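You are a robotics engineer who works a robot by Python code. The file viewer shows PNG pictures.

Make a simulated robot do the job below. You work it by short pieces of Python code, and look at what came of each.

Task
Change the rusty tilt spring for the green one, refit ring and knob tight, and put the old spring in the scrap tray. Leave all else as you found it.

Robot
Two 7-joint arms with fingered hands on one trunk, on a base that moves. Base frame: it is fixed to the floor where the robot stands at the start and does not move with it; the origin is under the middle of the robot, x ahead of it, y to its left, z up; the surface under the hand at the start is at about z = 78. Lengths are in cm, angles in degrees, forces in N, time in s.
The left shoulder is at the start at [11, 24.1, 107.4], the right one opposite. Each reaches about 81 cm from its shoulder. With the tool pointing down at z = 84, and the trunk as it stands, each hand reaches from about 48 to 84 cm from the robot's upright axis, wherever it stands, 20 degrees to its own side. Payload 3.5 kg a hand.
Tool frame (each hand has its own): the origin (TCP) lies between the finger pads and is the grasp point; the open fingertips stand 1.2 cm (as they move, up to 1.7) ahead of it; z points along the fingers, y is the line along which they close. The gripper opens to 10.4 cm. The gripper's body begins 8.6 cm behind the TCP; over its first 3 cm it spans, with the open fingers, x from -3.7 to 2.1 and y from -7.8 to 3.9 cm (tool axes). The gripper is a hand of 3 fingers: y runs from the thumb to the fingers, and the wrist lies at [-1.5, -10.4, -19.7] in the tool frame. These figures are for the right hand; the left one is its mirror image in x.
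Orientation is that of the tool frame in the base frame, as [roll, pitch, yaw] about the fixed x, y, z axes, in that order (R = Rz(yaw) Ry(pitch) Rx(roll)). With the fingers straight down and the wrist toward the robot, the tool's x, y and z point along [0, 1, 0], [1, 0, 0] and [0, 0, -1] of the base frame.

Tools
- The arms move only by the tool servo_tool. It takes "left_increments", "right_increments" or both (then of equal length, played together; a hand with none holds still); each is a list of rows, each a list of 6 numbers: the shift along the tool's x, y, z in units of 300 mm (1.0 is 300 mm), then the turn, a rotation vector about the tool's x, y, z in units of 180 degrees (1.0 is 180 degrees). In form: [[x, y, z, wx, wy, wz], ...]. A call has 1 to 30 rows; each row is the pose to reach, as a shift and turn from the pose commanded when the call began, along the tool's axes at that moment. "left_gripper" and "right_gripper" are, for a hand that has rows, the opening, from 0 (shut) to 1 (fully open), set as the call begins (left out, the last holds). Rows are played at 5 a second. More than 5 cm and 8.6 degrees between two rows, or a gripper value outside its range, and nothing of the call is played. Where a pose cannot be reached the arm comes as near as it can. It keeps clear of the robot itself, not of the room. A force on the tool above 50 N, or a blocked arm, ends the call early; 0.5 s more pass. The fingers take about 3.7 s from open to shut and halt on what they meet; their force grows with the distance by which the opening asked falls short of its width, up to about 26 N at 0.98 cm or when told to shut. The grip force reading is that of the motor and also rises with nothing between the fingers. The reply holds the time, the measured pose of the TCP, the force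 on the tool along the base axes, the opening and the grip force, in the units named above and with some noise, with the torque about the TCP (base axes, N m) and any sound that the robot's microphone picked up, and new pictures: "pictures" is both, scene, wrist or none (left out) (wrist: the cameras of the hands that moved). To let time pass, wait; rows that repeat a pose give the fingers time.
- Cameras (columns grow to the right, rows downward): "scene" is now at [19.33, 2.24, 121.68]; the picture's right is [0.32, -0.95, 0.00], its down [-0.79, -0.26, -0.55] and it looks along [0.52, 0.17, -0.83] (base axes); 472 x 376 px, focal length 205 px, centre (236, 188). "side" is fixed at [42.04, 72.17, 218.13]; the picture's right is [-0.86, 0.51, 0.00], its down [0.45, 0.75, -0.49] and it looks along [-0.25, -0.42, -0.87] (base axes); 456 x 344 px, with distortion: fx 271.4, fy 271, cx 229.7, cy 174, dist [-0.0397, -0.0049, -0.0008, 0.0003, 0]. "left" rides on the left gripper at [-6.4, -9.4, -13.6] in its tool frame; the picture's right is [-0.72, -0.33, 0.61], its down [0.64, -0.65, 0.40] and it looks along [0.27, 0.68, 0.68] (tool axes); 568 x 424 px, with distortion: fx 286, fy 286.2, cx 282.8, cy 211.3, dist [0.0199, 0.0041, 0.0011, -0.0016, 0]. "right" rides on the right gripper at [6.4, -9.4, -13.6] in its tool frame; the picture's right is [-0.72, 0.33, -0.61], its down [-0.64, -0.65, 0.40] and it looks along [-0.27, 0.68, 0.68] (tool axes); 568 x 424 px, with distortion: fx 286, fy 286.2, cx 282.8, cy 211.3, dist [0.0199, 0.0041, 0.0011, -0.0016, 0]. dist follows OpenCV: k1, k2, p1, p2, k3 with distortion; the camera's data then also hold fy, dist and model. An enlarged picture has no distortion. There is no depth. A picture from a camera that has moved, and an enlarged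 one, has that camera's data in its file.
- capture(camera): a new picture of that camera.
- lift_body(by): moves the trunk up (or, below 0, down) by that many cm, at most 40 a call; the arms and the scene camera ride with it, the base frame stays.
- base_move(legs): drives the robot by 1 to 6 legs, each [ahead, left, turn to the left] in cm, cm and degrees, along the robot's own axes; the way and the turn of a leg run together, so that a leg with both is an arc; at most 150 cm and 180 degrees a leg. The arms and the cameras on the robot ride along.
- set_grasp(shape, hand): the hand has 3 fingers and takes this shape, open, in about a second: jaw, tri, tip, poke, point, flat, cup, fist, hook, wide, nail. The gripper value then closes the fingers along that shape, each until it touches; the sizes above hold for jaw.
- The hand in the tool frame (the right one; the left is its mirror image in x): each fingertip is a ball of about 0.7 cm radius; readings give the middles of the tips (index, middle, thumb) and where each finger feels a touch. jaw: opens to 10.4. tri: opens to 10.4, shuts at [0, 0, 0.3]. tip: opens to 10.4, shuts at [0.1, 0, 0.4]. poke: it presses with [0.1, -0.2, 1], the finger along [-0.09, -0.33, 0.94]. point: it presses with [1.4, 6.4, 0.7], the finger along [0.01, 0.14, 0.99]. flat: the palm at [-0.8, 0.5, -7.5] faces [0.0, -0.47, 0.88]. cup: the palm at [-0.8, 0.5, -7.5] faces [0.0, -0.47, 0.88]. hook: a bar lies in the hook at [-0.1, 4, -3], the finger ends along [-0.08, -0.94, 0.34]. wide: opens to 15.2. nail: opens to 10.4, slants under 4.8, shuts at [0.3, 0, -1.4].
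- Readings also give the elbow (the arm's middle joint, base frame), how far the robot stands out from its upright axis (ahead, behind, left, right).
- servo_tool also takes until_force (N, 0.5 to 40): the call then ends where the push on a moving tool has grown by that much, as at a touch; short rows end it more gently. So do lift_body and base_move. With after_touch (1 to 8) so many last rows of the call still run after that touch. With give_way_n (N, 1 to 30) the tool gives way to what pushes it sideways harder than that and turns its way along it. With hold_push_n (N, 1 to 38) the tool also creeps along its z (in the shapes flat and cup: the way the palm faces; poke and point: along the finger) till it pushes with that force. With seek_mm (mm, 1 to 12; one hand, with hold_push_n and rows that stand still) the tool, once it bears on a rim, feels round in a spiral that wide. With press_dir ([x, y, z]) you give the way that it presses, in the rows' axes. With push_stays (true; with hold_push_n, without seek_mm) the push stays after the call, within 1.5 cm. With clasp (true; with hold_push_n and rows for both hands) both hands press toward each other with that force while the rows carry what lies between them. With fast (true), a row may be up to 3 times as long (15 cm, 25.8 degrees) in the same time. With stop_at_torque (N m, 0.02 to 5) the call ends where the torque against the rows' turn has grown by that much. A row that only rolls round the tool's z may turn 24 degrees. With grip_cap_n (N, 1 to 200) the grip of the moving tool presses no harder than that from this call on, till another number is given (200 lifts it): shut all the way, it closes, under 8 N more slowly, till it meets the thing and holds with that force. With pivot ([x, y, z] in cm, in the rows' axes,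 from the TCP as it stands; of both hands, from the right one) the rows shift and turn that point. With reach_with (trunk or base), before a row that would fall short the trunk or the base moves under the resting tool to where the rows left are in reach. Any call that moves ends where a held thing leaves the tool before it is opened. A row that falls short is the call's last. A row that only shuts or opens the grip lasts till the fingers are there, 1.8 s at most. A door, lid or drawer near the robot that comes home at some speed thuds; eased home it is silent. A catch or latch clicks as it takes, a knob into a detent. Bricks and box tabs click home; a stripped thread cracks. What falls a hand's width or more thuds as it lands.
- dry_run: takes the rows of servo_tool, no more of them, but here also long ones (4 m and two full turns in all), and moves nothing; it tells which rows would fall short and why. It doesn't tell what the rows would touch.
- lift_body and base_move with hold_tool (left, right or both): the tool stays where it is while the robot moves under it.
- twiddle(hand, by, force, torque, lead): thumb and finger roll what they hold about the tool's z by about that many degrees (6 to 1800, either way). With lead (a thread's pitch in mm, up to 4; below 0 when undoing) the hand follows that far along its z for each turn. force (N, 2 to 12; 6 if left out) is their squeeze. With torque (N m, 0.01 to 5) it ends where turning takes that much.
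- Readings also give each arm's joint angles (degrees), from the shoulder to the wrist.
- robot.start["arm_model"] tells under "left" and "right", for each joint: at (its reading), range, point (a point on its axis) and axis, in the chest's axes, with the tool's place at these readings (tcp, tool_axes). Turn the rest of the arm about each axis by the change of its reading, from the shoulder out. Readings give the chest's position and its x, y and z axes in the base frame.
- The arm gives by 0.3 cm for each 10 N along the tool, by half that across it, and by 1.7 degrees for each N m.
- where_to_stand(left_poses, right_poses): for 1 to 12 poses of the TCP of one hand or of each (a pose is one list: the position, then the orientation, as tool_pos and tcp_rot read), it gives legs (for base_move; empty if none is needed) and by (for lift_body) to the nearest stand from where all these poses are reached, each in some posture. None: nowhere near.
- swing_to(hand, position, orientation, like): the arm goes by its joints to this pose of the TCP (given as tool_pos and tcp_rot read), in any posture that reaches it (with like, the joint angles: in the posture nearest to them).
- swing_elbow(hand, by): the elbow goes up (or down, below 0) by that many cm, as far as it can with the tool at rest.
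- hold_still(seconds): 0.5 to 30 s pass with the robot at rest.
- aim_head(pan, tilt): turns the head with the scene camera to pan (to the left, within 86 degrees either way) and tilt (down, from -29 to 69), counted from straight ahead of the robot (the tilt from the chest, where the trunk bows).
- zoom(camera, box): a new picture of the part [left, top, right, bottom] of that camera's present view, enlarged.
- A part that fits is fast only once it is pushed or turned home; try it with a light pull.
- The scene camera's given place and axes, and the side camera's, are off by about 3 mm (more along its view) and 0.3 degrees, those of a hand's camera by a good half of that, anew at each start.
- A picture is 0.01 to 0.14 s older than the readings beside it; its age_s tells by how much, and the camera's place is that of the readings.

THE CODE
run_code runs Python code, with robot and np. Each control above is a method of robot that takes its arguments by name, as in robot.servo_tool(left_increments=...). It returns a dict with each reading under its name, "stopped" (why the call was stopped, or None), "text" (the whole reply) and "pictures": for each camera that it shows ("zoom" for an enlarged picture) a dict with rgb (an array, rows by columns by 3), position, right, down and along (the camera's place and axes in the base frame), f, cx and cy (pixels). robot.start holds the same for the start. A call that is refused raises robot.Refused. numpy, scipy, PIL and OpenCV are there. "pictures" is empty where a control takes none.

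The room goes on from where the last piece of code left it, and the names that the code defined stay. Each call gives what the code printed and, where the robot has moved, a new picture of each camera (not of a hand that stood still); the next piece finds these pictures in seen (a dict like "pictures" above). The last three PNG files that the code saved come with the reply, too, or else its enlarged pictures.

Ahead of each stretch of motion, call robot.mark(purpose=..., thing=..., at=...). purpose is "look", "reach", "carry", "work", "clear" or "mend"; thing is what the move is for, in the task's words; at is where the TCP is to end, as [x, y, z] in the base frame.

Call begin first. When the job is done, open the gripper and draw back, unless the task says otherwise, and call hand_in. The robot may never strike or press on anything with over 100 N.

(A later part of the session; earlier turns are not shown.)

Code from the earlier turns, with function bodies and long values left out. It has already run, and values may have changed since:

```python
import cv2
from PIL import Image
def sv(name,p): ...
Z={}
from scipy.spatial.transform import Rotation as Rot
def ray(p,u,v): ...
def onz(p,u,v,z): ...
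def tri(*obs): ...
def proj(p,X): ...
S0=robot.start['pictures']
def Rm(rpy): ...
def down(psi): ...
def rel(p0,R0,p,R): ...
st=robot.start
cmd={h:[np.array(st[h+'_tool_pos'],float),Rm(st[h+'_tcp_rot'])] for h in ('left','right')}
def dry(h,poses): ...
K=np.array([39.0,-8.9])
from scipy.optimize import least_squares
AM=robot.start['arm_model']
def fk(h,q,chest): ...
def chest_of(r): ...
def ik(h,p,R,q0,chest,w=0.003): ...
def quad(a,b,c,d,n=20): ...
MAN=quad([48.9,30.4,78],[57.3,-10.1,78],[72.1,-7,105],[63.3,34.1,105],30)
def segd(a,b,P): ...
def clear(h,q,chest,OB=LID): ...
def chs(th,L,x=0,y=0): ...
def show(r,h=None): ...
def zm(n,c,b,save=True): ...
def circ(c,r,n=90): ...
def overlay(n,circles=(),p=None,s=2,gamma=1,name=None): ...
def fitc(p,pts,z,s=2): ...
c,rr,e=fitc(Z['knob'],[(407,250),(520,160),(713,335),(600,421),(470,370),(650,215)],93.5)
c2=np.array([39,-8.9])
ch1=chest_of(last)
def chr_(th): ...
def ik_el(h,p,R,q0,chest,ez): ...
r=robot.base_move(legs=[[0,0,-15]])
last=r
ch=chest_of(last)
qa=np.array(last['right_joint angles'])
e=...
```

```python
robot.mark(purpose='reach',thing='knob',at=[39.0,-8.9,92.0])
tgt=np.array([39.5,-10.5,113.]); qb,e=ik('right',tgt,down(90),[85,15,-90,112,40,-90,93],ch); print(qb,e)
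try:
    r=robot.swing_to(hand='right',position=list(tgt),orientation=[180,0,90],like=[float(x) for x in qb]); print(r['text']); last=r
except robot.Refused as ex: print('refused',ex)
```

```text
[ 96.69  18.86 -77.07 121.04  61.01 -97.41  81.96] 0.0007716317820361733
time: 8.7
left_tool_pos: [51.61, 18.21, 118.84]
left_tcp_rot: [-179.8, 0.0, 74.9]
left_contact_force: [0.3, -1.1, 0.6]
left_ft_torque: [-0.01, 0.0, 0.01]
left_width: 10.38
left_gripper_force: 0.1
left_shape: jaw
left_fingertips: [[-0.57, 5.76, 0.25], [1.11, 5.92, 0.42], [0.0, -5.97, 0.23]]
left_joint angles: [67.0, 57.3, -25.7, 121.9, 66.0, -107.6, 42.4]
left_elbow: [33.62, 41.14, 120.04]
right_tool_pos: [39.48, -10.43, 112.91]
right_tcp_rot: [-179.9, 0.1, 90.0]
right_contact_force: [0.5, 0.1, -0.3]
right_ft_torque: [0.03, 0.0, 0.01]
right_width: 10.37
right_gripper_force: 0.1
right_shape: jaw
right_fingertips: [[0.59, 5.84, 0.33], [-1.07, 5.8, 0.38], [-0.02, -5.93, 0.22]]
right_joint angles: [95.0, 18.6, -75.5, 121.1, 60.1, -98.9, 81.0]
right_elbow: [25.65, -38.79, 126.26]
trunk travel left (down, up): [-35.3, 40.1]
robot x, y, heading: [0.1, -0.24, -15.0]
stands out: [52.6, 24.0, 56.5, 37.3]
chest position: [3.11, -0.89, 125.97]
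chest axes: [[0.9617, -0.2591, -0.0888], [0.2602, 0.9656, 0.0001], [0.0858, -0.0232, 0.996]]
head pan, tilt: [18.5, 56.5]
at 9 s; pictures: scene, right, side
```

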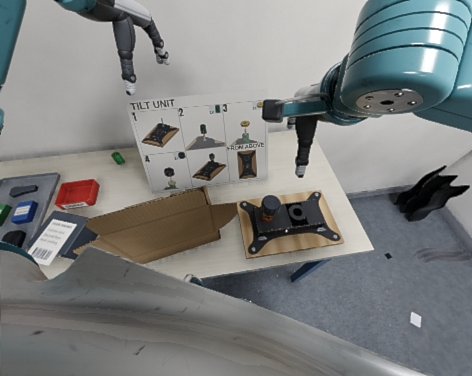

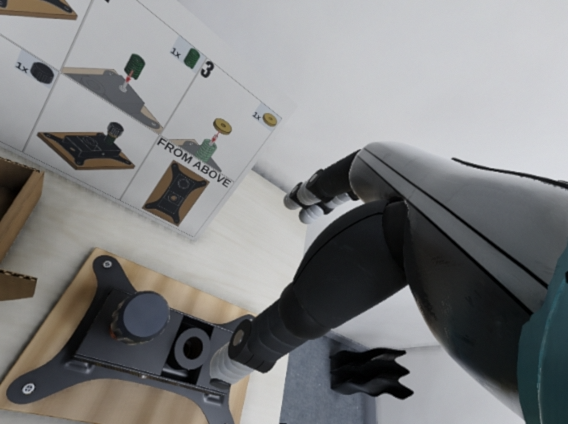

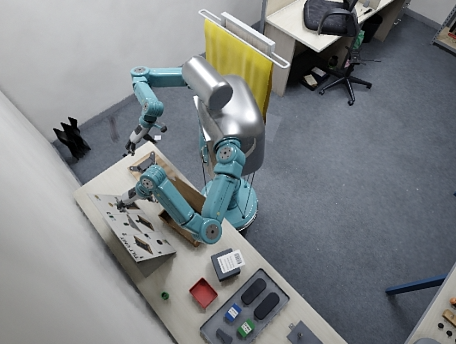

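```python
from scipy.ndimage import map_coordinates, gaussian_filter
def zat(n,cam,X,w,save=False):
    p=robot.capture(camera=cam)['pictures'][cam]; u,v=proj(p,X)[0]; H,W=p['rgb'].shape[:2]; hh=w*H/W
    l=min(max(u-w/2,0),W-w); t=min(max(v-hh/2,0),H-hh)
    return zm(n,cam,[l,t,l+w,t+hh],save)
def edgefit(p,c,r,d=0.25,ang=(0,360),sign=0,fixr=None,it=2):
    im=gaussian_filter(p['rgb'].astype(float),(1,1,0)); c=np.array(c,float)
    for k in range(it):
        P=[]
        for a in np.radians(np.linspace(*ang,90)):
            rs=np.linspace(r-d,r+d,61); X=c+np.c_[rs*np.cos(a),rs*np.sin(a),0*rs]; uv=proj(p,X)-0.5
            if uv.min()<0 or uv[:,0].max()>im.shape[1]-1 or uv[:,1].max()>im.shape[0]-1: continue
            v=np.stack([map_coordinates(im[...,j],[uv[:,1],uv[:,0]],order=1) for j in range(3)],1)
            g=np.gradient(gaussian_filter(v,(1.5,0)),axis=0); g=np.linalg.norm(g,axis=1) if sign==0 else sign*g.sum(1)
            P.append(X[np.argmax(g),:2])
        P=np.array(P)
        f=lambda x: np.linalg.norm(P-x[:2],axis=1)-(fixr or x[2])
        s=least_squares(f,[c[0],c[1],r],loss='cauchy',f_scale=0.02); c[:2]=s.x[:2]; r=fixr or s.x[2]; d=d*0.6
    return c,round(float(r),3),round(float(np.median(abs(s.fun))),3)
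p=zat('k_r2','right',[*K,92],120)
for z in (93.3,93.5,93.7):
    print(z,edgefit(p,[39,-8.9,z],2.1,0.3),edgefit(Z['k_r1'],[39,-8.9,z],2.1,0.2),edgefit(Z['rw'],[39,-8.9,z],2.1,0.2),edgefit(Z['knob'],[39,-8.72,z],2.1,0.2))
c,rr,_=edgefit(p,[39,-8.9,93.5],2.1,0.3); overlay('k_r2',[(c,rr)],gamma=.7)
cmd['right']=[tgt.copy(),down(90)]
r=dry('right',[([*K,100],down(90)),([*K,92],down(90))]+[([*K,92],down(a)) for a in range(110,291,20)])
```

```text
93.3 (array([38.95, -8.72, 93.3 ]), 2.214, 0.035) (array([39.01, -8.95, 93.3 ]), 2.122, 0.001) (array([38.92, -8.8 , 93.3 ]), 2.14, 0.002) (array([39.13, -8.79, 93.3 ]), 2.148, 0.005)
93.5 (array([38.9, -8.7, 93.5]), 2.2, 0.036) (array([39.01, -8.91, 93.5 ]), 2.113, 0.0) (array([38.91, -8.73, 93.5 ]), 2.122, 0.002) (array([38.99, -8.71, 93.5 ]), 2.133, 0.005)
93.7 (array([38.84, -8.67, 93.7 ]), 2.186, 0.034) (array([39.01, -8.87, 93.7 ]), 2.102, 0.001) (array([38.77, -8.82, 93.7 ]), 2.29, 0.021) (array([38.85, -8.64, 93.7 ]), 2.118, 0.005)
right hand would fall short: row 12 (row 12: joint 6, 7 at its end (1 is at the shoulder); short by 0.1 cm and 56.0 degrees; another posture of the arm reaches the last pose; with reach_with the robot looks for a place from which the rows are in reach)
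right fingertips at the last pose, as now bent (base frame): [[33.8, -11.4, 91.7], [33.1, -9.9, 91.6], [44.5, -6.9, 91.8]]
at 9 s; pictures: scene, side, k_r2.png
```

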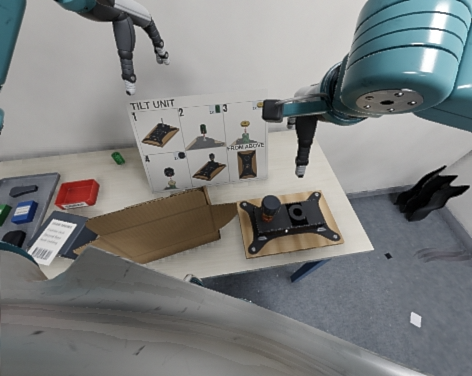

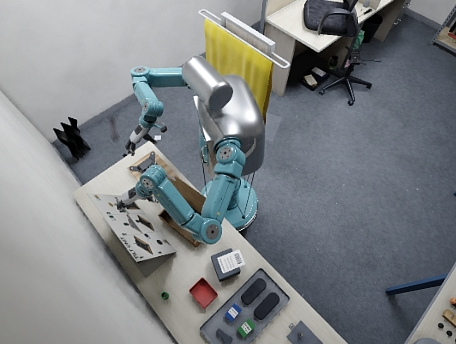

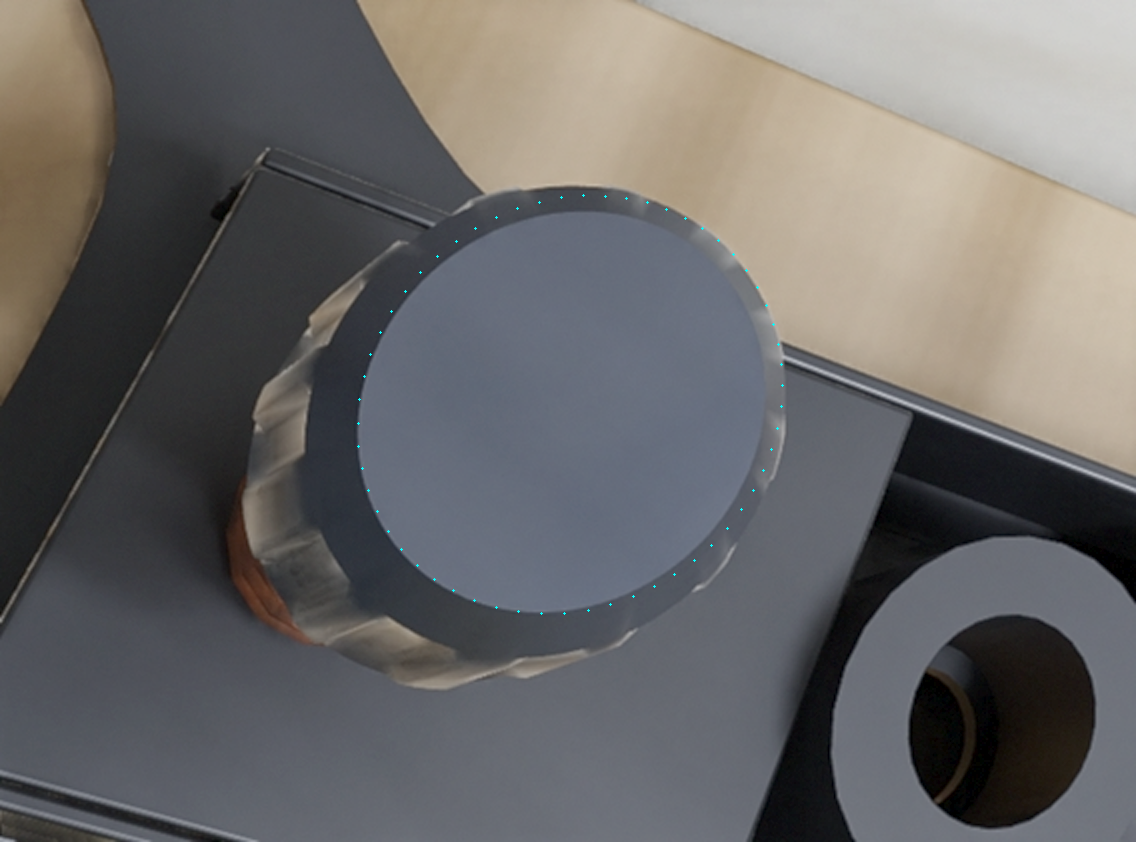

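```python
from scipy.interpolate import PchipInterpolator
print(edgefit(Z['k_r2'],[38.85,-8.63,93.5],2.11,0.12,sign=-1))
C_={'right':np.array([39.5,-10.5,113.,90.]),'left':np.array([51.57,18.18,118.85,74.9])}
LOG=[]
def path(a,wps,v=3.5,w=7.5,ease=True,n=None):
    W=np.array([a]+[list(x) for x in wps],float)
    d=np.maximum(np.linalg.norm(np.diff(W[:,:3],axis=0),axis=1)/v,abs(np.diff(W[:,3]))/w)+1e-6
    s=np.r_[0,np.cumsum(d)]; f=PchipInterpolator(s,W,axis=0)
    n=n or max(1,int(np.ceil(s[-1])))
    roll=np.allclose(W[:,:3],W[0,:3])
    while True:
        P=f(np.linspace(0,s[-1],n+1)); D=np.diff(P,axis=0)
        if np.linalg.norm(D[:,:3],axis=1).max()<4.9 and abs(D[:,3]).max()<(23.9 if (roll or w>8.5) else 8.5): return P[1:]
        n+=1
def brief(r,h):
    g=lambda k:r.get(h+'_'+k)
    ex={k:v for k,v in r.items() if not k.startswith(('left_','right_')) and k not in ('text','pictures','stopped','time','stands out','trunk travel left (down, up)','head pan, tilt','chest axes','chest position','robot x, y, heading')}
    ex.update({k:v for k,v in r.items() if k.startswith(h+'_') and k[len(h)+1:] not in ('tool_pos','tcp_rot','contact_force','ft_torque','width','gripper_force','shape','fingertips','joint angles','elbow')})
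    print(f"t{r['time']} stop={r['stopped']} p{g('tool_pos')} r{g('tcp_rot')} F{g('contact_force')} T{g('ft_torque')} w{g('width')} gf{g('gripper_force')} el{g('elbow')} q{g('joint angles')}",ex)
def rows_of(h,P):
    a=C_[h]; out=[]
    for p in P:
        out.append([float(x) for x in down(a[3]).T@(p[:3]-a[:3])/30]+[0.,0.,float(-(p[3]-a[3])/180)])
    return out
def go(h,wps,grip=None,v=3.5,w=7.5,n=None,hold=0,quiet=False,**kw):
    global last
    P=path(C_[h],wps,v,w,n=n); P=np.vstack([P]+[P[-1:]]*hold)
    args={h+'_increments':rows_of(h,P)}
    if grip is not None: args[h+'_gripper']=grip
    r=robot.servo_tool(**args,**kw); last=r; LOG.append((h,P[-1].copy(),{k:x for k,x in r.items() if k!='pictures'}))
    if r['stopped'] or 'hold_push_n' in kw or 'give_way_n' in kw:
        y=r[h+'_tcp_rot'][2]; mid=(C_[h][3]+P[-1][3])/2; y+=360*round((mid-y)/360)
        C_[h]=np.array([*r[h+'_tool_pos'],y])
    else: C_[h]=P[-1].copy()
    if not quiet: brief(r,h)
    return r
K=np.array([38.9,-8.75])
r=go('right',[[*K,99,85],[*K,91.7,85]],grip=0.7,v=2.5)
print(r['right_fingertips'])
p=zat('k_r3','right',[*K,91],220); overlay('k_r3',[([*K,93.5],2.11),([*K,90],2.55),([*K,83.9],1.55)],gamma=.7)
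```

```text
(array([38.78, -8.67, 93.5 ]), 2.098, 0.004)
t10.8 stop=None p[38.82, -8.55, 91.54] r[180.0, 0.0, 84.9] F[-0.3, -0.3, -0.7] T[0.0, 0.04, -0.04] w7.49 gf0.1 el[24.41, -36.61, 114.89] q[74.4, 14.9, -99.4, 114.3, 28.6, -87.6, 94.4] {"right joints allow a turn about the tool's z of": [90.0, -70.0]}
[[0.59, 4.29, 0.39], [-1.1, 4.3, 0.4], [0.04, -4.38, 0.36]]
at 11 s; pictures: scene, right, side, k_r3.png
```

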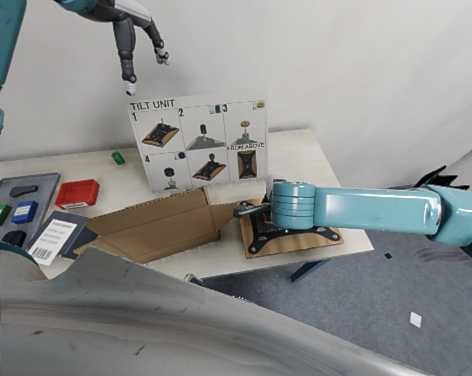

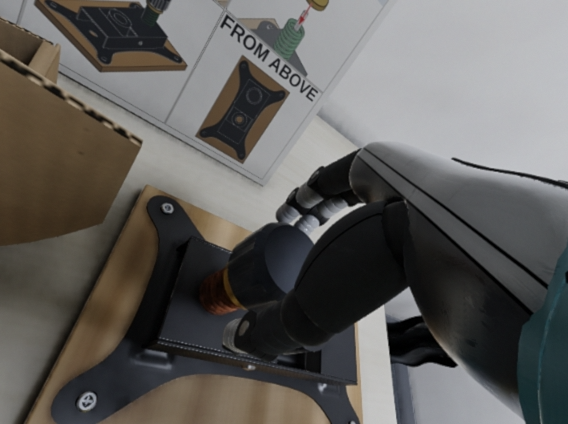

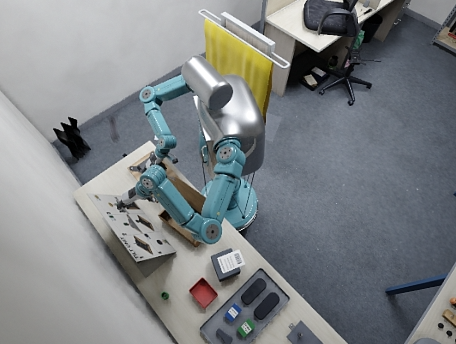

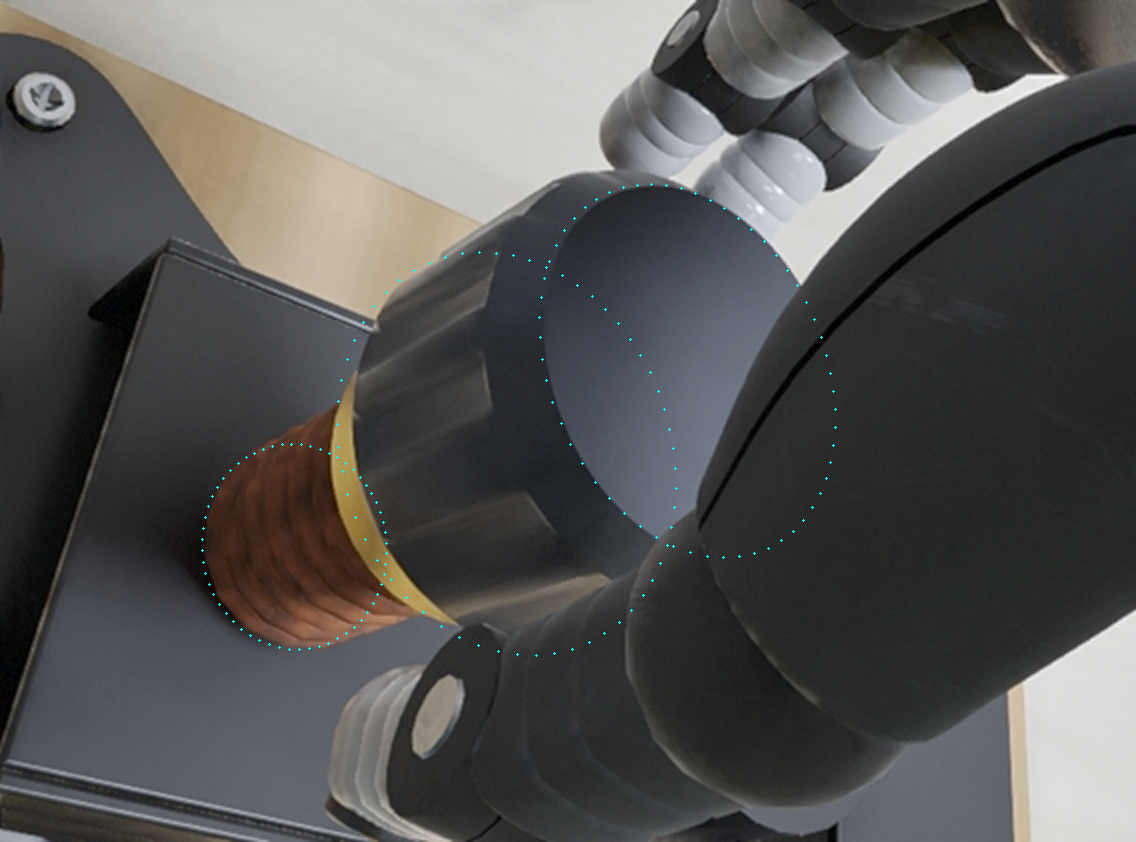

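```python
CAMT={}
for h in ('left','right'):
    p=S0[h]; R=Rm(st[h+'_tcp_rot']); CAMT[h]=(R.T@(p['position']-np.array(st[h+'_tool_pos'])),R.T@np.c_[p['right'],p['down'],p['along']])
print(CAMT)
def camavg(cam,n=8):
    ps=[robot.capture(camera=cam)['pictures'][cam] for _ in range(n)]
    return {k:np.mean([p[k] for p in ps],0) for k in ('position','right','down','along')},np.std([p['position'] for p in ps],0)
def pose_from_cam(h,a):
    R=np.c_[a['right'],a['down'],a['along']]@CAMT[h][1].T
    return a['position']-R@CAMT[h][0],Rot.from_matrix(R).as_euler('xyz',degrees=True)
a,sd=camavg('right'); print(pose_from_cam('right',a),sd)
print(robot.capture(camera='right')['text'])
p=Z['k_r3']
for z in (93.3,93.5,93.7): print(edgefit(p,[*(K-(z-93.5)*np.array([.7,-.6])),z],2.11,0.15,ang=(20,200),sign=-1))
r=robot.dry_run(right_increments=rows_of('right',path(C_['right'],[[*K,91.7,264]],w=20))); print(r['text'])
```

```text
{'left': (array([ -6.55,  -9.38, -13.54]), array([[-0.72,  0.64,  0.27],
       [-0.33, -0.65,  0.68],
       [ 0.62,  0.4 ,  0.68]])), 'right': (array([  6.4 ,  -9.52, -13.7 ]), array([[-0.72, -0.64, -0.27],
       [ 0.33, -0.65,  0.68],
       [-0.61,  0.41,  0.68]]))}
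(array([38.84, -8.55, 91.58]), array([179.89,   0.09,  84.96])) [0. 0. 0.]
taken
(array([38.96, -8.88, 93.3 ]), 2.039, 0.014)
(array([38.81, -8.77, 93.5 ]), 2.014, 0.013)
(array([38.9 , -8.76, 93.7 ]), 2.24, 0.016)
every row is in reach
right fingertips at the last pose, as now bent (base frame): [[34.6, -8.9, 91.3], [34.7, -7.2, 91.3], [43.3, -9.2, 91.4]]
at 11 s; pictures: scene, side
```

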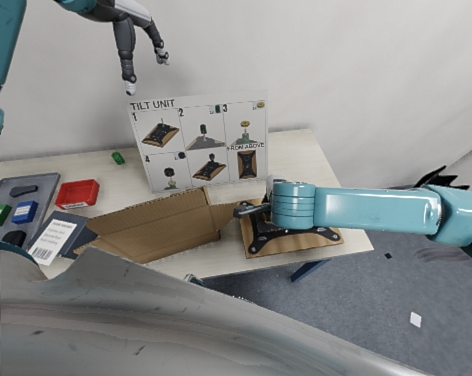

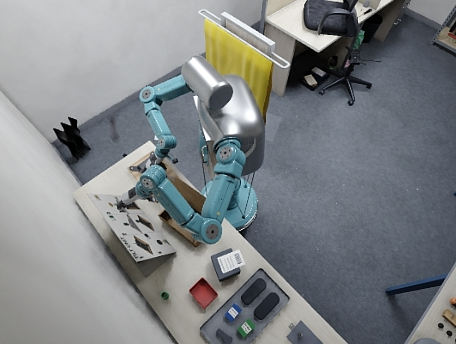

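```python
r=go('right',[C_['right']],grip=0.36,hold=3); print(r['text'])
```

```text
t12.9 stop=None p[38.91, -8.59, 91.58] r[179.9, 0.1, 84.8] F[1.9, -0.2, 1.0] T[-0.04, -0.05, -0.03] w4.16 gf10.9 el[24.53, -36.71, 114.94] q[74.3, 14.9, -99.4, 114.3, 28.4, -87.6, 94.5] {"right joints allow a turn about the tool's z of": [90.0, -70.0], 'right_mean force': [0.49, -0.04, -0.01], 'right_touch': [[0.58, 2.21, 0.37], [-0.97, 2.19, 0.4], [-0.03, -2.71, 0.27]]}
time: 12.9
left_tool_pos: [51.63, 18.21, 118.83]
left_tcp_rot: [-179.8, 0.0, 74.9]
left_contact_force: [0.1, 0.3, -0.9]
left_mean force: [0.1, 0.06, 0.06]
left_ft_torque: [0.01, -0.06, -0.01]
left_width: 10.38
left_gripper_force: 0.0
left_shape: jaw
left_fingertips: [[-0.57, 5.76, 0.25], [1.11, 5.92, 0.42], [0.0, -5.97, 0.23]]
left_joint angles: [66.9, 57.3, -25.7, 121.9, 65.9, -107.4, 42.4]
left_elbow: [33.49, 41.41, 120.02]
right_tool_pos: [38.91, -8.59, 91.58]
right_tcp_rot: [179.9, 0.1, 84.8]
right_contact_force: [1.9, -0.2, 1.0]
right_mean force: [0.49, -0.04, -0.01]
right_ft_torque: [-0.04, -0.05, -0.03]
right_width: 4.16
right_gripper_force: 10.9
right_shape: jaw
right_fingertips: [[0.69, 2.73, 0.44], [-1.06, 2.57, 0.5], [0.08, -3.19, 0.32]]
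right_touch: [[0.58, 2.21, 0.37], [-0.97, 2.19, 0.4], [-0.03, -2.71, 0.27]]
right_joint angles: [74.3, 14.9, -99.4, 114.3, 28.4, -87.6, 94.5]
right_elbow: [24.53, -36.71, 114.94]
right joints allow a turn about the tool's z of: [90.0, -70.0]
trunk travel left (down, up): [-35.3, 40.1]
robot x, y, heading: [0.11, -0.24, -15.0]
stands out: [52.7, 24.0, 56.5, 35.0]
chest position: [3.12, -0.8, 125.94]
chest axes: [[0.9618, -0.2591, -0.0887], [0.2602, 0.9656, 0.0], [0.0856, -0.0231, 0.9961]]
head pan, tilt: [18.5, 56.5]
at 13 s; pictures: scene, right, side
```

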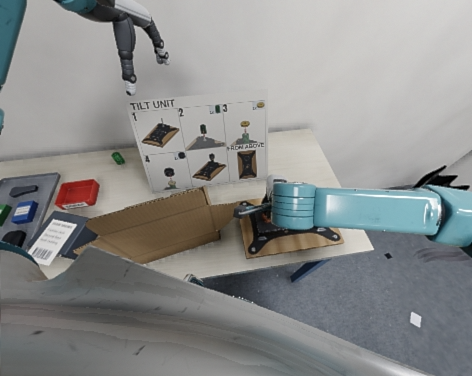

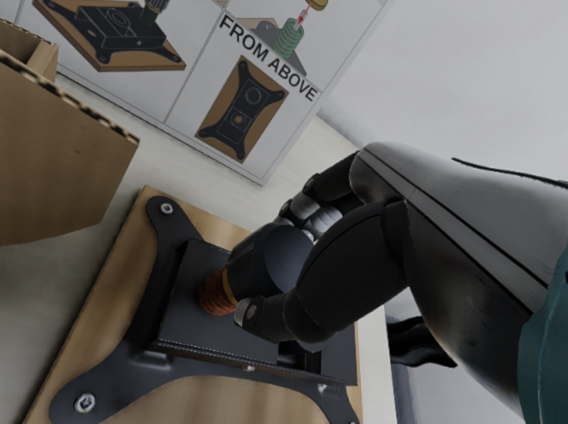

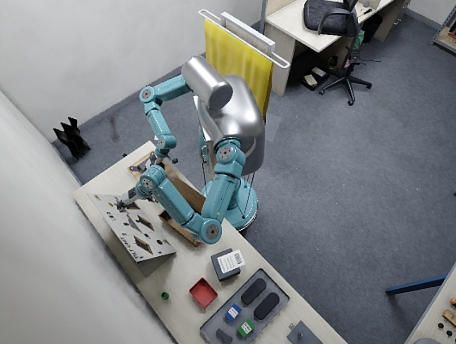

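```python
K=np.array([38.75,-8.75])
ref0=zat('ref0','right',[*K,91],220)
robot.mark(purpose='work',thing='knob',at=[*K,91.7])
r=go('right',[[*K,91.7,92]],grip=0.25,n=4); print(r['right_fingertips'])
r=go('right',[[*K,91.7,105]],n=2); print(r['right_fingertips'])
p=zat('k_r4','right',[*K,91],220); overlay('k_r4',[([*K,93.5],2.11),([*K,83.9],1.55)],gamma=.7); overlay('ref0',[([*K,93.5],2.11),([*K,83.9],1.55)],gamma=.7)
zm('k_d2','side',[120,145,196,202])
```

```text
t14.1 stop=None p[38.94, -8.7, 91.64] r[179.9, 0.0, 92.1] F[2.8, 3.4, -0.3] T[0.02, -0.08, -0.05] w3.8 gf25.5 el[23.99, -38.11, 115.46] q[75.4, 17.4, -100.2, 115.6, 28.6, -81.7, 88.7] {"right joints allow a turn about the tool's z of": [100.0, -60.0], 'right_touch': [[0.6, 2.27, 0.37], [-1.0, 2.28, 0.48], [0.13, -2.63, 0.3]]}
[[0.69, 2.73, 0.44], [-1.22, 2.55, 0.38], [0.11, -3.08, 0.31]]
t14.8 stop=None p[38.9, -8.67, 91.64] r[179.8, 0.0, 104.9] F[3.5, 3.4, -0.2] T[-0.01, -0.01, -0.03] w3.79 gf26.3 el[23.24, -39.73, 116.88] q[78.3, 21.0, -102.5, 116.3, 30.4, -70.1, 78.5] {"right joints allow a turn about the tool's z of": [110.0, -50.0], 'right_touch': [[0.52, 2.34, 0.44], [-1.0, 2.21, 0.48], [0.06, -2.59, 0.3]]}
[[0.69, 2.73, 0.44], [-1.22, 2.55, 0.38], [0.05, -2.93, 0.29]]
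at 15 s; pictures: scene, right, side, k_r4.png, ref0.png, k_d2.png
```

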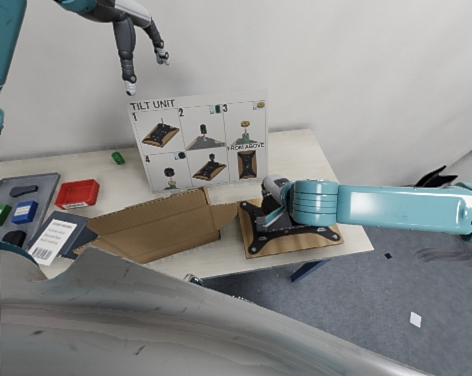

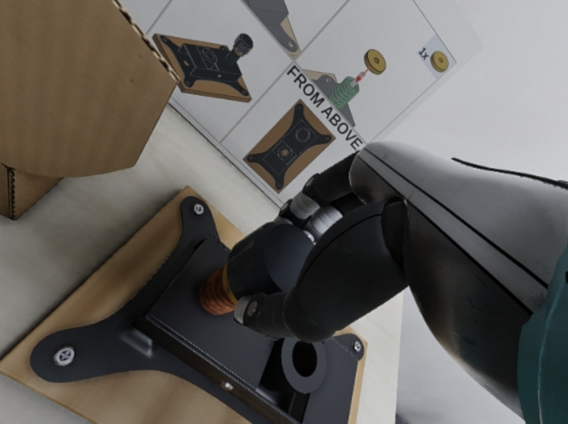

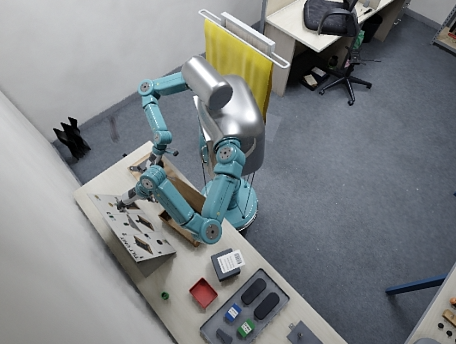

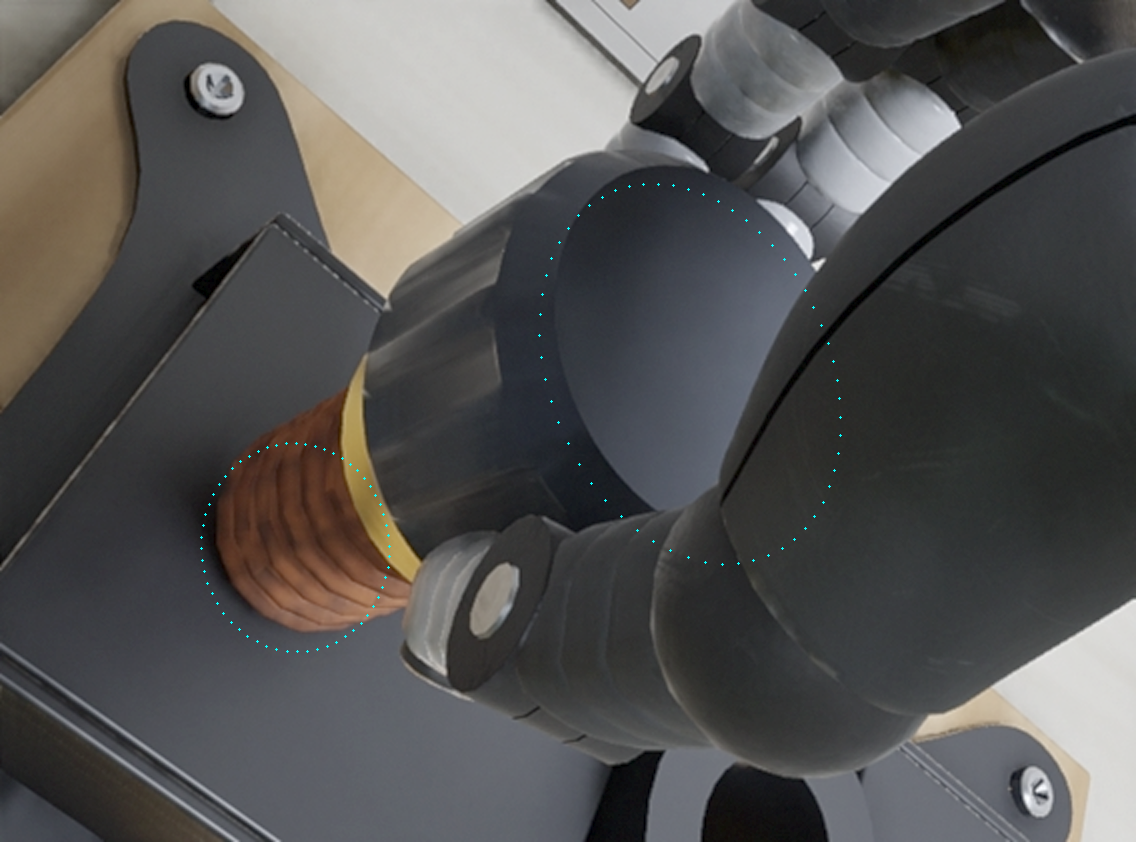

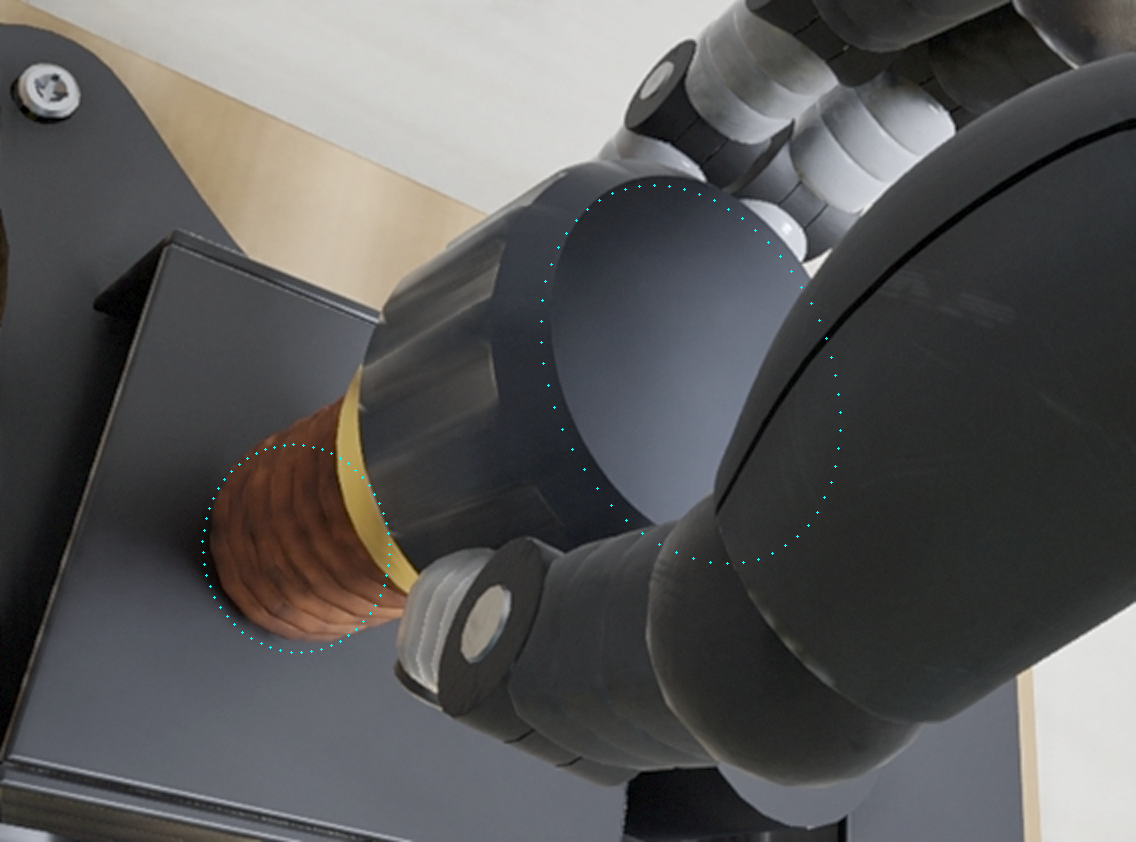

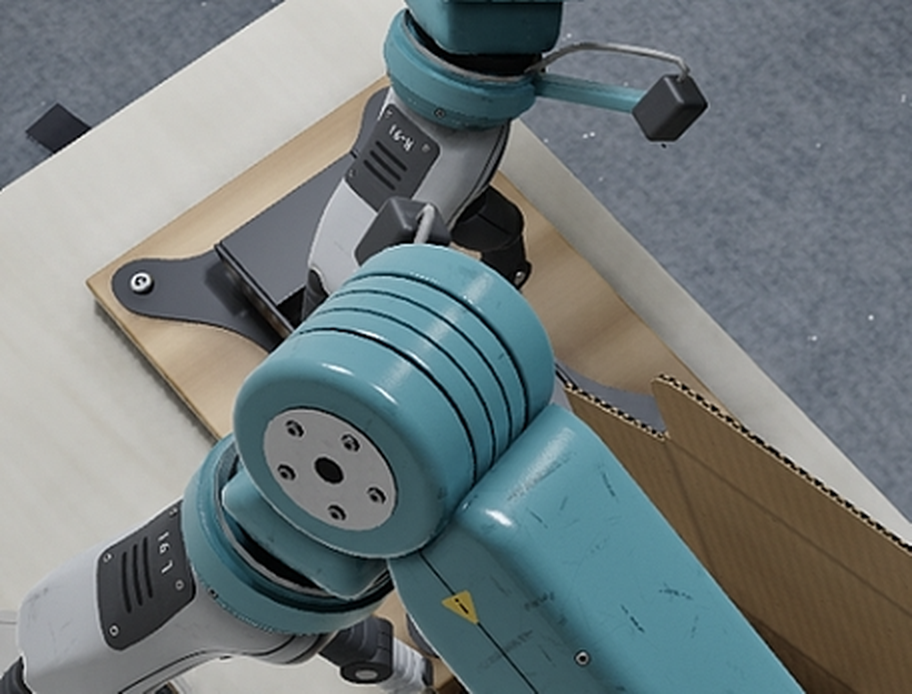

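```python
K=np.array([38.9,-8.66])
rows=rows_of('right',path(C_['right'],[[*K,91.82,264]],w=8.4)); r=robot.dry_run(right_increments=rows); print(len(rows),r['text'])
if 'every row' in r['text']:
    r=go('right',[[*K,91.72,122],[*K,91.82,264]],w=8.4,stop_at_torque=0.6); print(r['right_fingertips'])
    p=zat('k_r5','right',[*K,91],220); overlay('k_r5',[([*K,93.5],2.11),([*K,83.9],1.55)],gamma=.7)
    p=zat('k_s5','scene',[*K,90],80); overlay('k_s5',[([*K,93.5],2.11),([*K,83.9],1.55)],gamma=.7)
```

```text
19 every row is in reach
right fingertips at the last pose, as now bent (base frame): [[36.2, -9.0, 91.4], [36.4, -7.2, 91.4], [41.9, -9.1, 91.5]]
t19.1 stop=None p[38.6, -8.79, 91.74] r[179.7, 0.0, -96.0] F[-6.1, -3.7, -1.2] T[0.0, 0.18, -0.03] w3.58 gf25.7 el[28.24, -25.31, 118.15] q[81.0, -8.1, -98.2, 49.6, 111.5, -100.9, -130.3] {"right joints allow a turn about the tool's z of": [270.0, -50.0], 'right_touch': [[0.65, 2.37, 0.4], [-0.89, 2.35, 0.41], [0.17, -2.59, 0.26]]}
[[0.61, 2.71, 0.51], [-1.11, 2.56, 0.42], [0.05, -2.93, 0.29]]
at 19 s; pictures: scene, right, side, k_r5.png, k_s5.png
```

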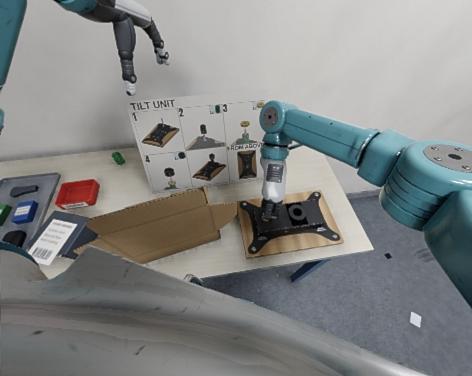

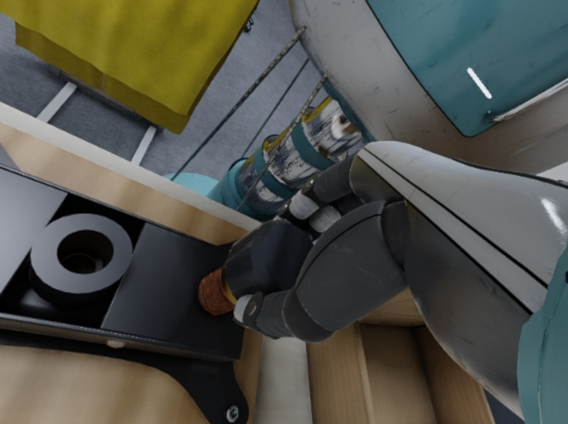

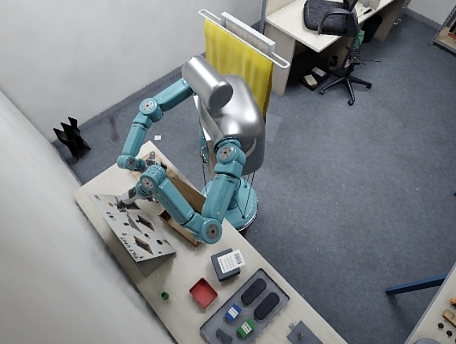

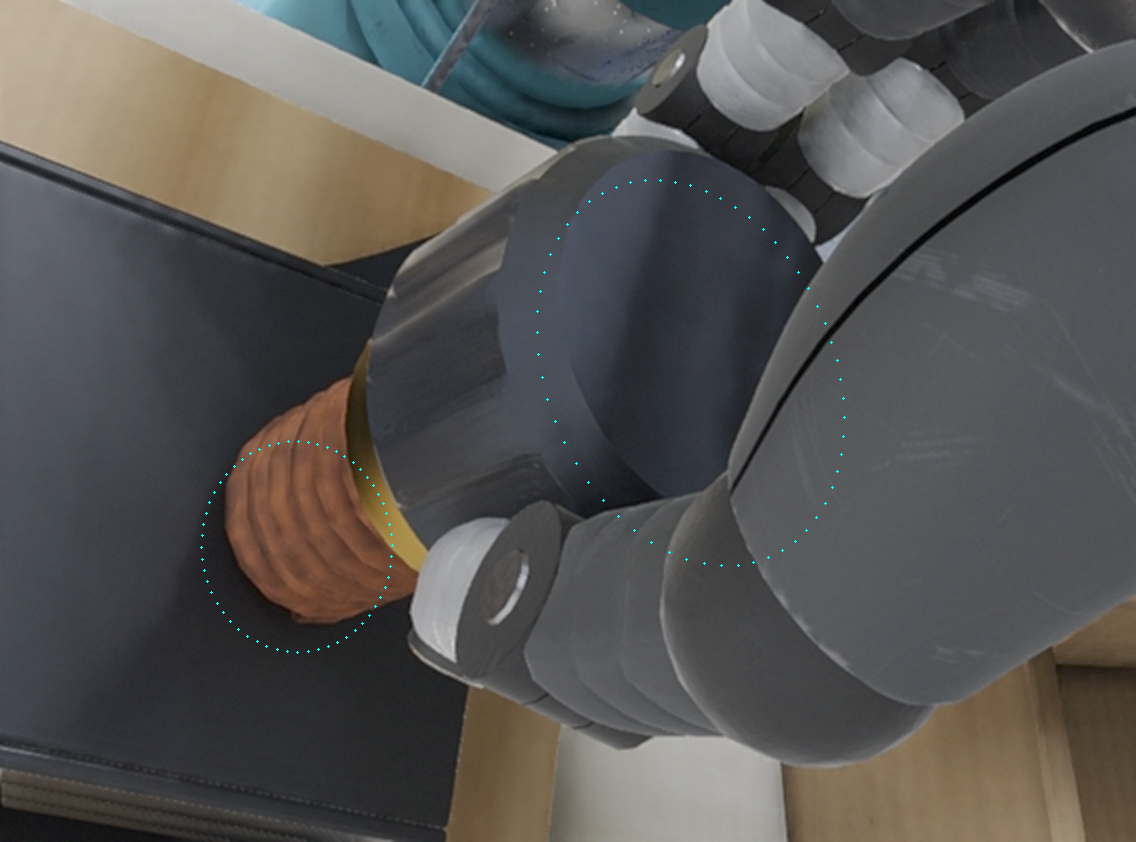

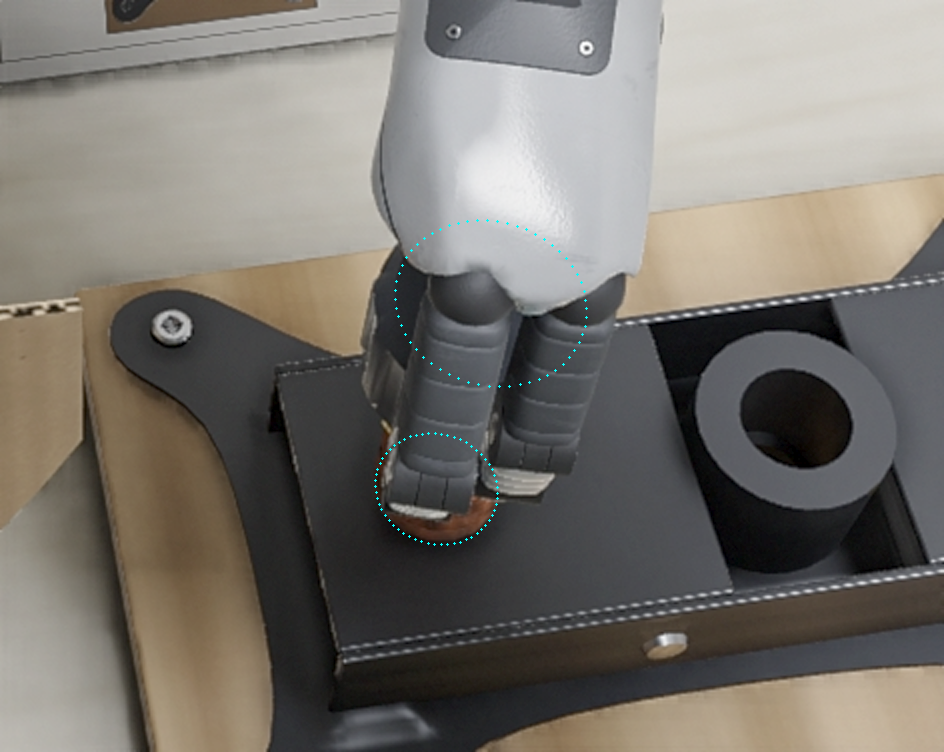

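```python
A=np.array([38.79,-8.72]); OFF=np.array([0.11,0.16,0])
def at(psi,z,A_=None,off=None):
    A_=A if A_ is None else A_; off=OFF if off is None else off
    return [*(A_+(down(psi)@off)[:2]),z,psi]
def arc(p0,p1,z0,z1,n=12): return [at(p0+(p1-p0)*s,z0+(z1-z0)*s) for s in np.linspace(0,1,n+1)[1:]]
turned=179
r=go('right',[C_['right']],grip=0.6)
try: r=go('right',arc(264,84,91.82,91.78),w=15,n=12)
except robot.Refused as ex:
    print(ex); r=go('right',arc(264,84,91.82,91.78),w=8.4)
p=zat('k_r6','right',[*K,91],220)
r=go('right',[C_['right']],grip=0.35)
try: r=go('right',arc(84,264,91.78,92.05),w=15,n=14,hold=2)
except robot.Refused as ex:
    print(ex); r=go('right',arc(84,264,91.78,92.05),w=8.4,hold=2)
turned+=180
p=zat('k_r7','right',[*K,91],220)
for n in ('k_r6','k_r7'): overlay(n,[([*K,93.5],2.11),([*K,83.9],1.55)],gamma=.7)
```

```text
t21.2 stop=None p[38.57, -8.83, 91.72] r[179.5, 0.0, -95.9] F[0.3, -0.4, -0.9] T[-0.02, 0.02, 0.02] w6.32 gf0.1 el[28.51, -25.33, 118.23] q[80.8, -7.9, -97.9, 49.7, 111.4, -101.2, -130.4] {"right joints allow a turn about the tool's z of": [270.0, -60.0], 'right_mean force': [-0.72, -0.78, 0.17]}
row 1 steps farther than a row can; nothing moved
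t26.0 stop=None p[38.98, -8.55, 91.83] r[180.0, 0.0, 83.9] F[0.2, 0.1, 0.0] T[-0.01, -0.01, -0.01] w6.32 gf0.2 el[22.9, -36.53, 111.52] q[66.2, 15.3, -91.0, 114.3, 24.0, -92.5, 87.5] {"right joints allow a turn about the tool's z of": [90.0, -230.0]}
t27.3 stop=None p[38.97, -8.59, 91.78] r[-179.9, 0.1, 84.0] F[-0.6, 0.8, -0.3] T[0.0, -0.01, -0.02] w4.01 gf16.2 el[22.9, -36.53, 111.52] q[66.2, 15.3, -91.1, 114.2, 23.9, -92.3, 87.3] {"right joints allow a turn about the tool's z of": [90.0, -230.0], 'right_mean force': [-0.71, -0.07, 0.02], 'right_touch': [[0.65, 2.23, 0.44], [-0.88, 2.17, 0.43], [0.01, -2.7, 0.29]]}
t30.7 stop=None p[38.57, -8.81, 91.9] r[179.8, 0.5, -96.2] F[-1.6, -1.1, -1.2] T[0.0, 0.05, -0.02] w4.15 gf13.2 el[28.25, -25.66, 118.03] q[80.4, -7.1, -96.3, 51.1, 110.2, -101.3, -129.4] {"right joints allow a turn about the tool's z of": [270.0, -60.0], 'right_mean force': [-1.55, -2.94, -1.8], 'right_touch': [[0.58, 2.32, 0.39], [-0.9, 2.14, 0.48], [0.02, -2.58, 0.22]]}
at 31 s; pictures: scene, right, side, k_r6.png, k_r7.png
```

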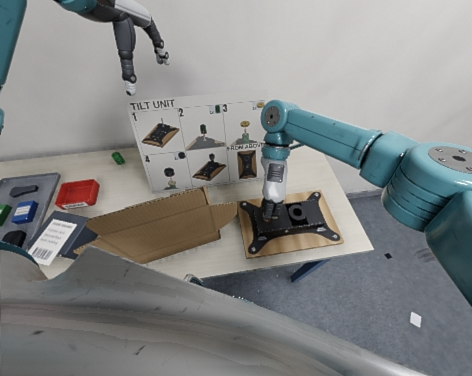

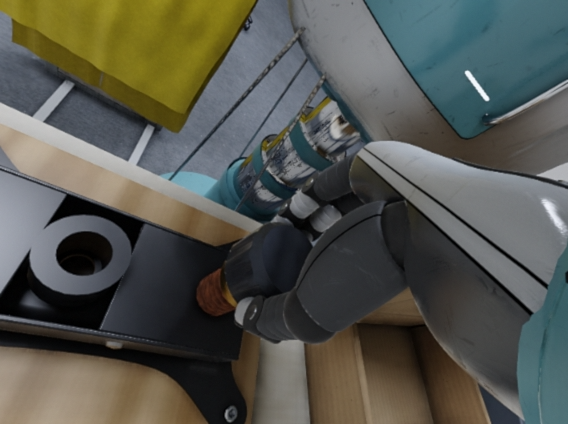

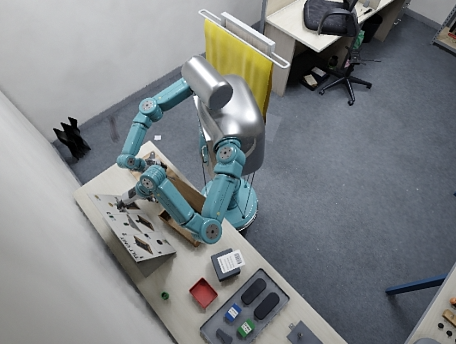

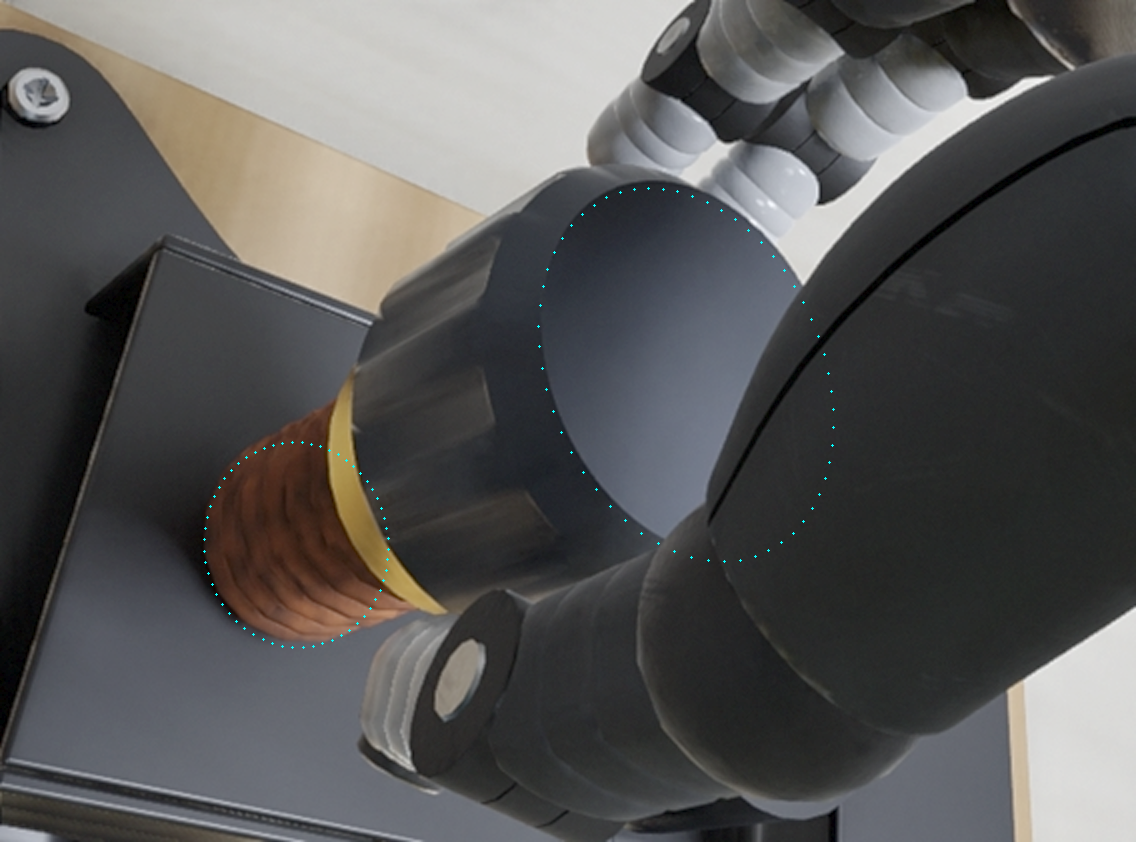

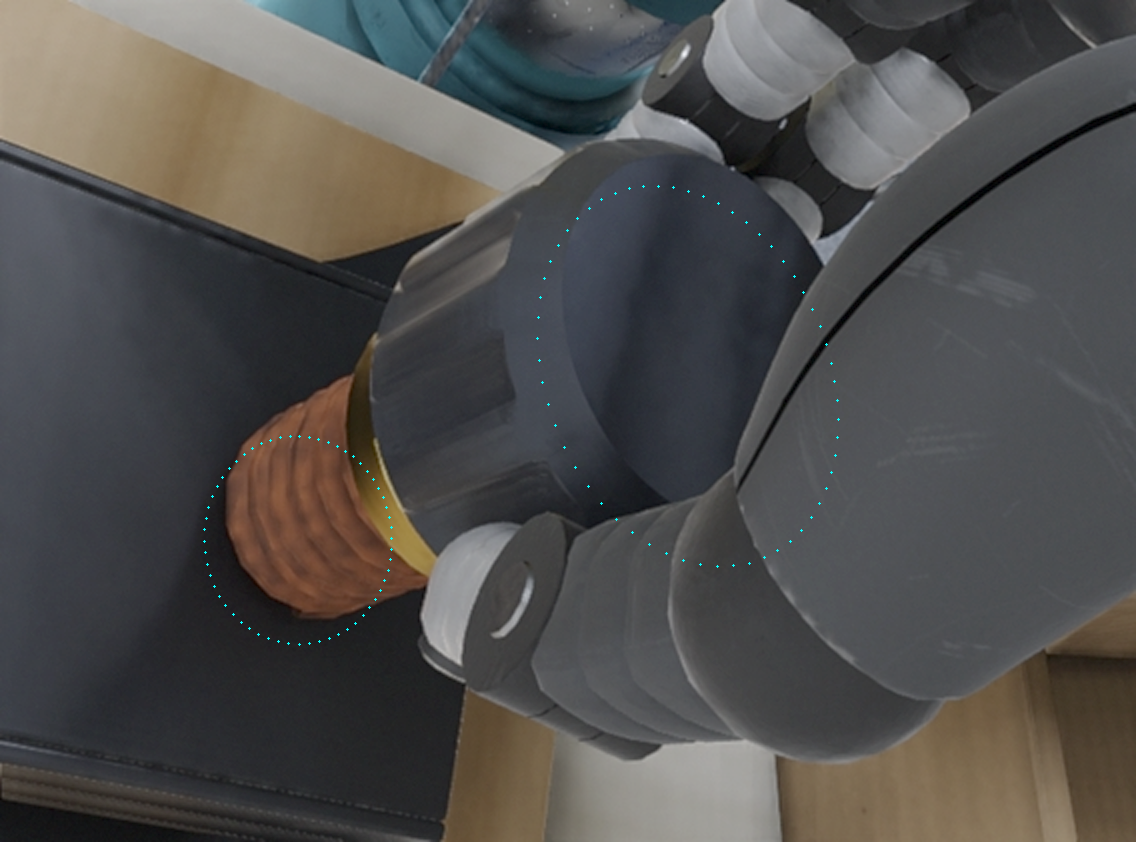

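```python
r=go('right',[at(264,92.3)],hold=2)
```

```text
t31.4 stop=None p[38.62, -8.95, 91.93] r[179.8, 0.2, -96.3] F[-2.7, -0.7, -7.2] T[-0.01, 0.0, -0.06] w4.1 gf13.5 el[28.25, -25.66, 118.03] q[80.5, -7.0, -96.2, 51.4, 110.0, -101.4, -129.1] {"right joints allow a turn about the tool's z of": [270.0, -60.0], 'right_mean force': [-2.47, -1.68, -6.45], 'right_touch': [[0.62, 2.33, 0.4], [-0.87, 2.24, 0.4], [-0.03, -2.6, 0.3]]}
at 31 s; pictures: scene, side
```

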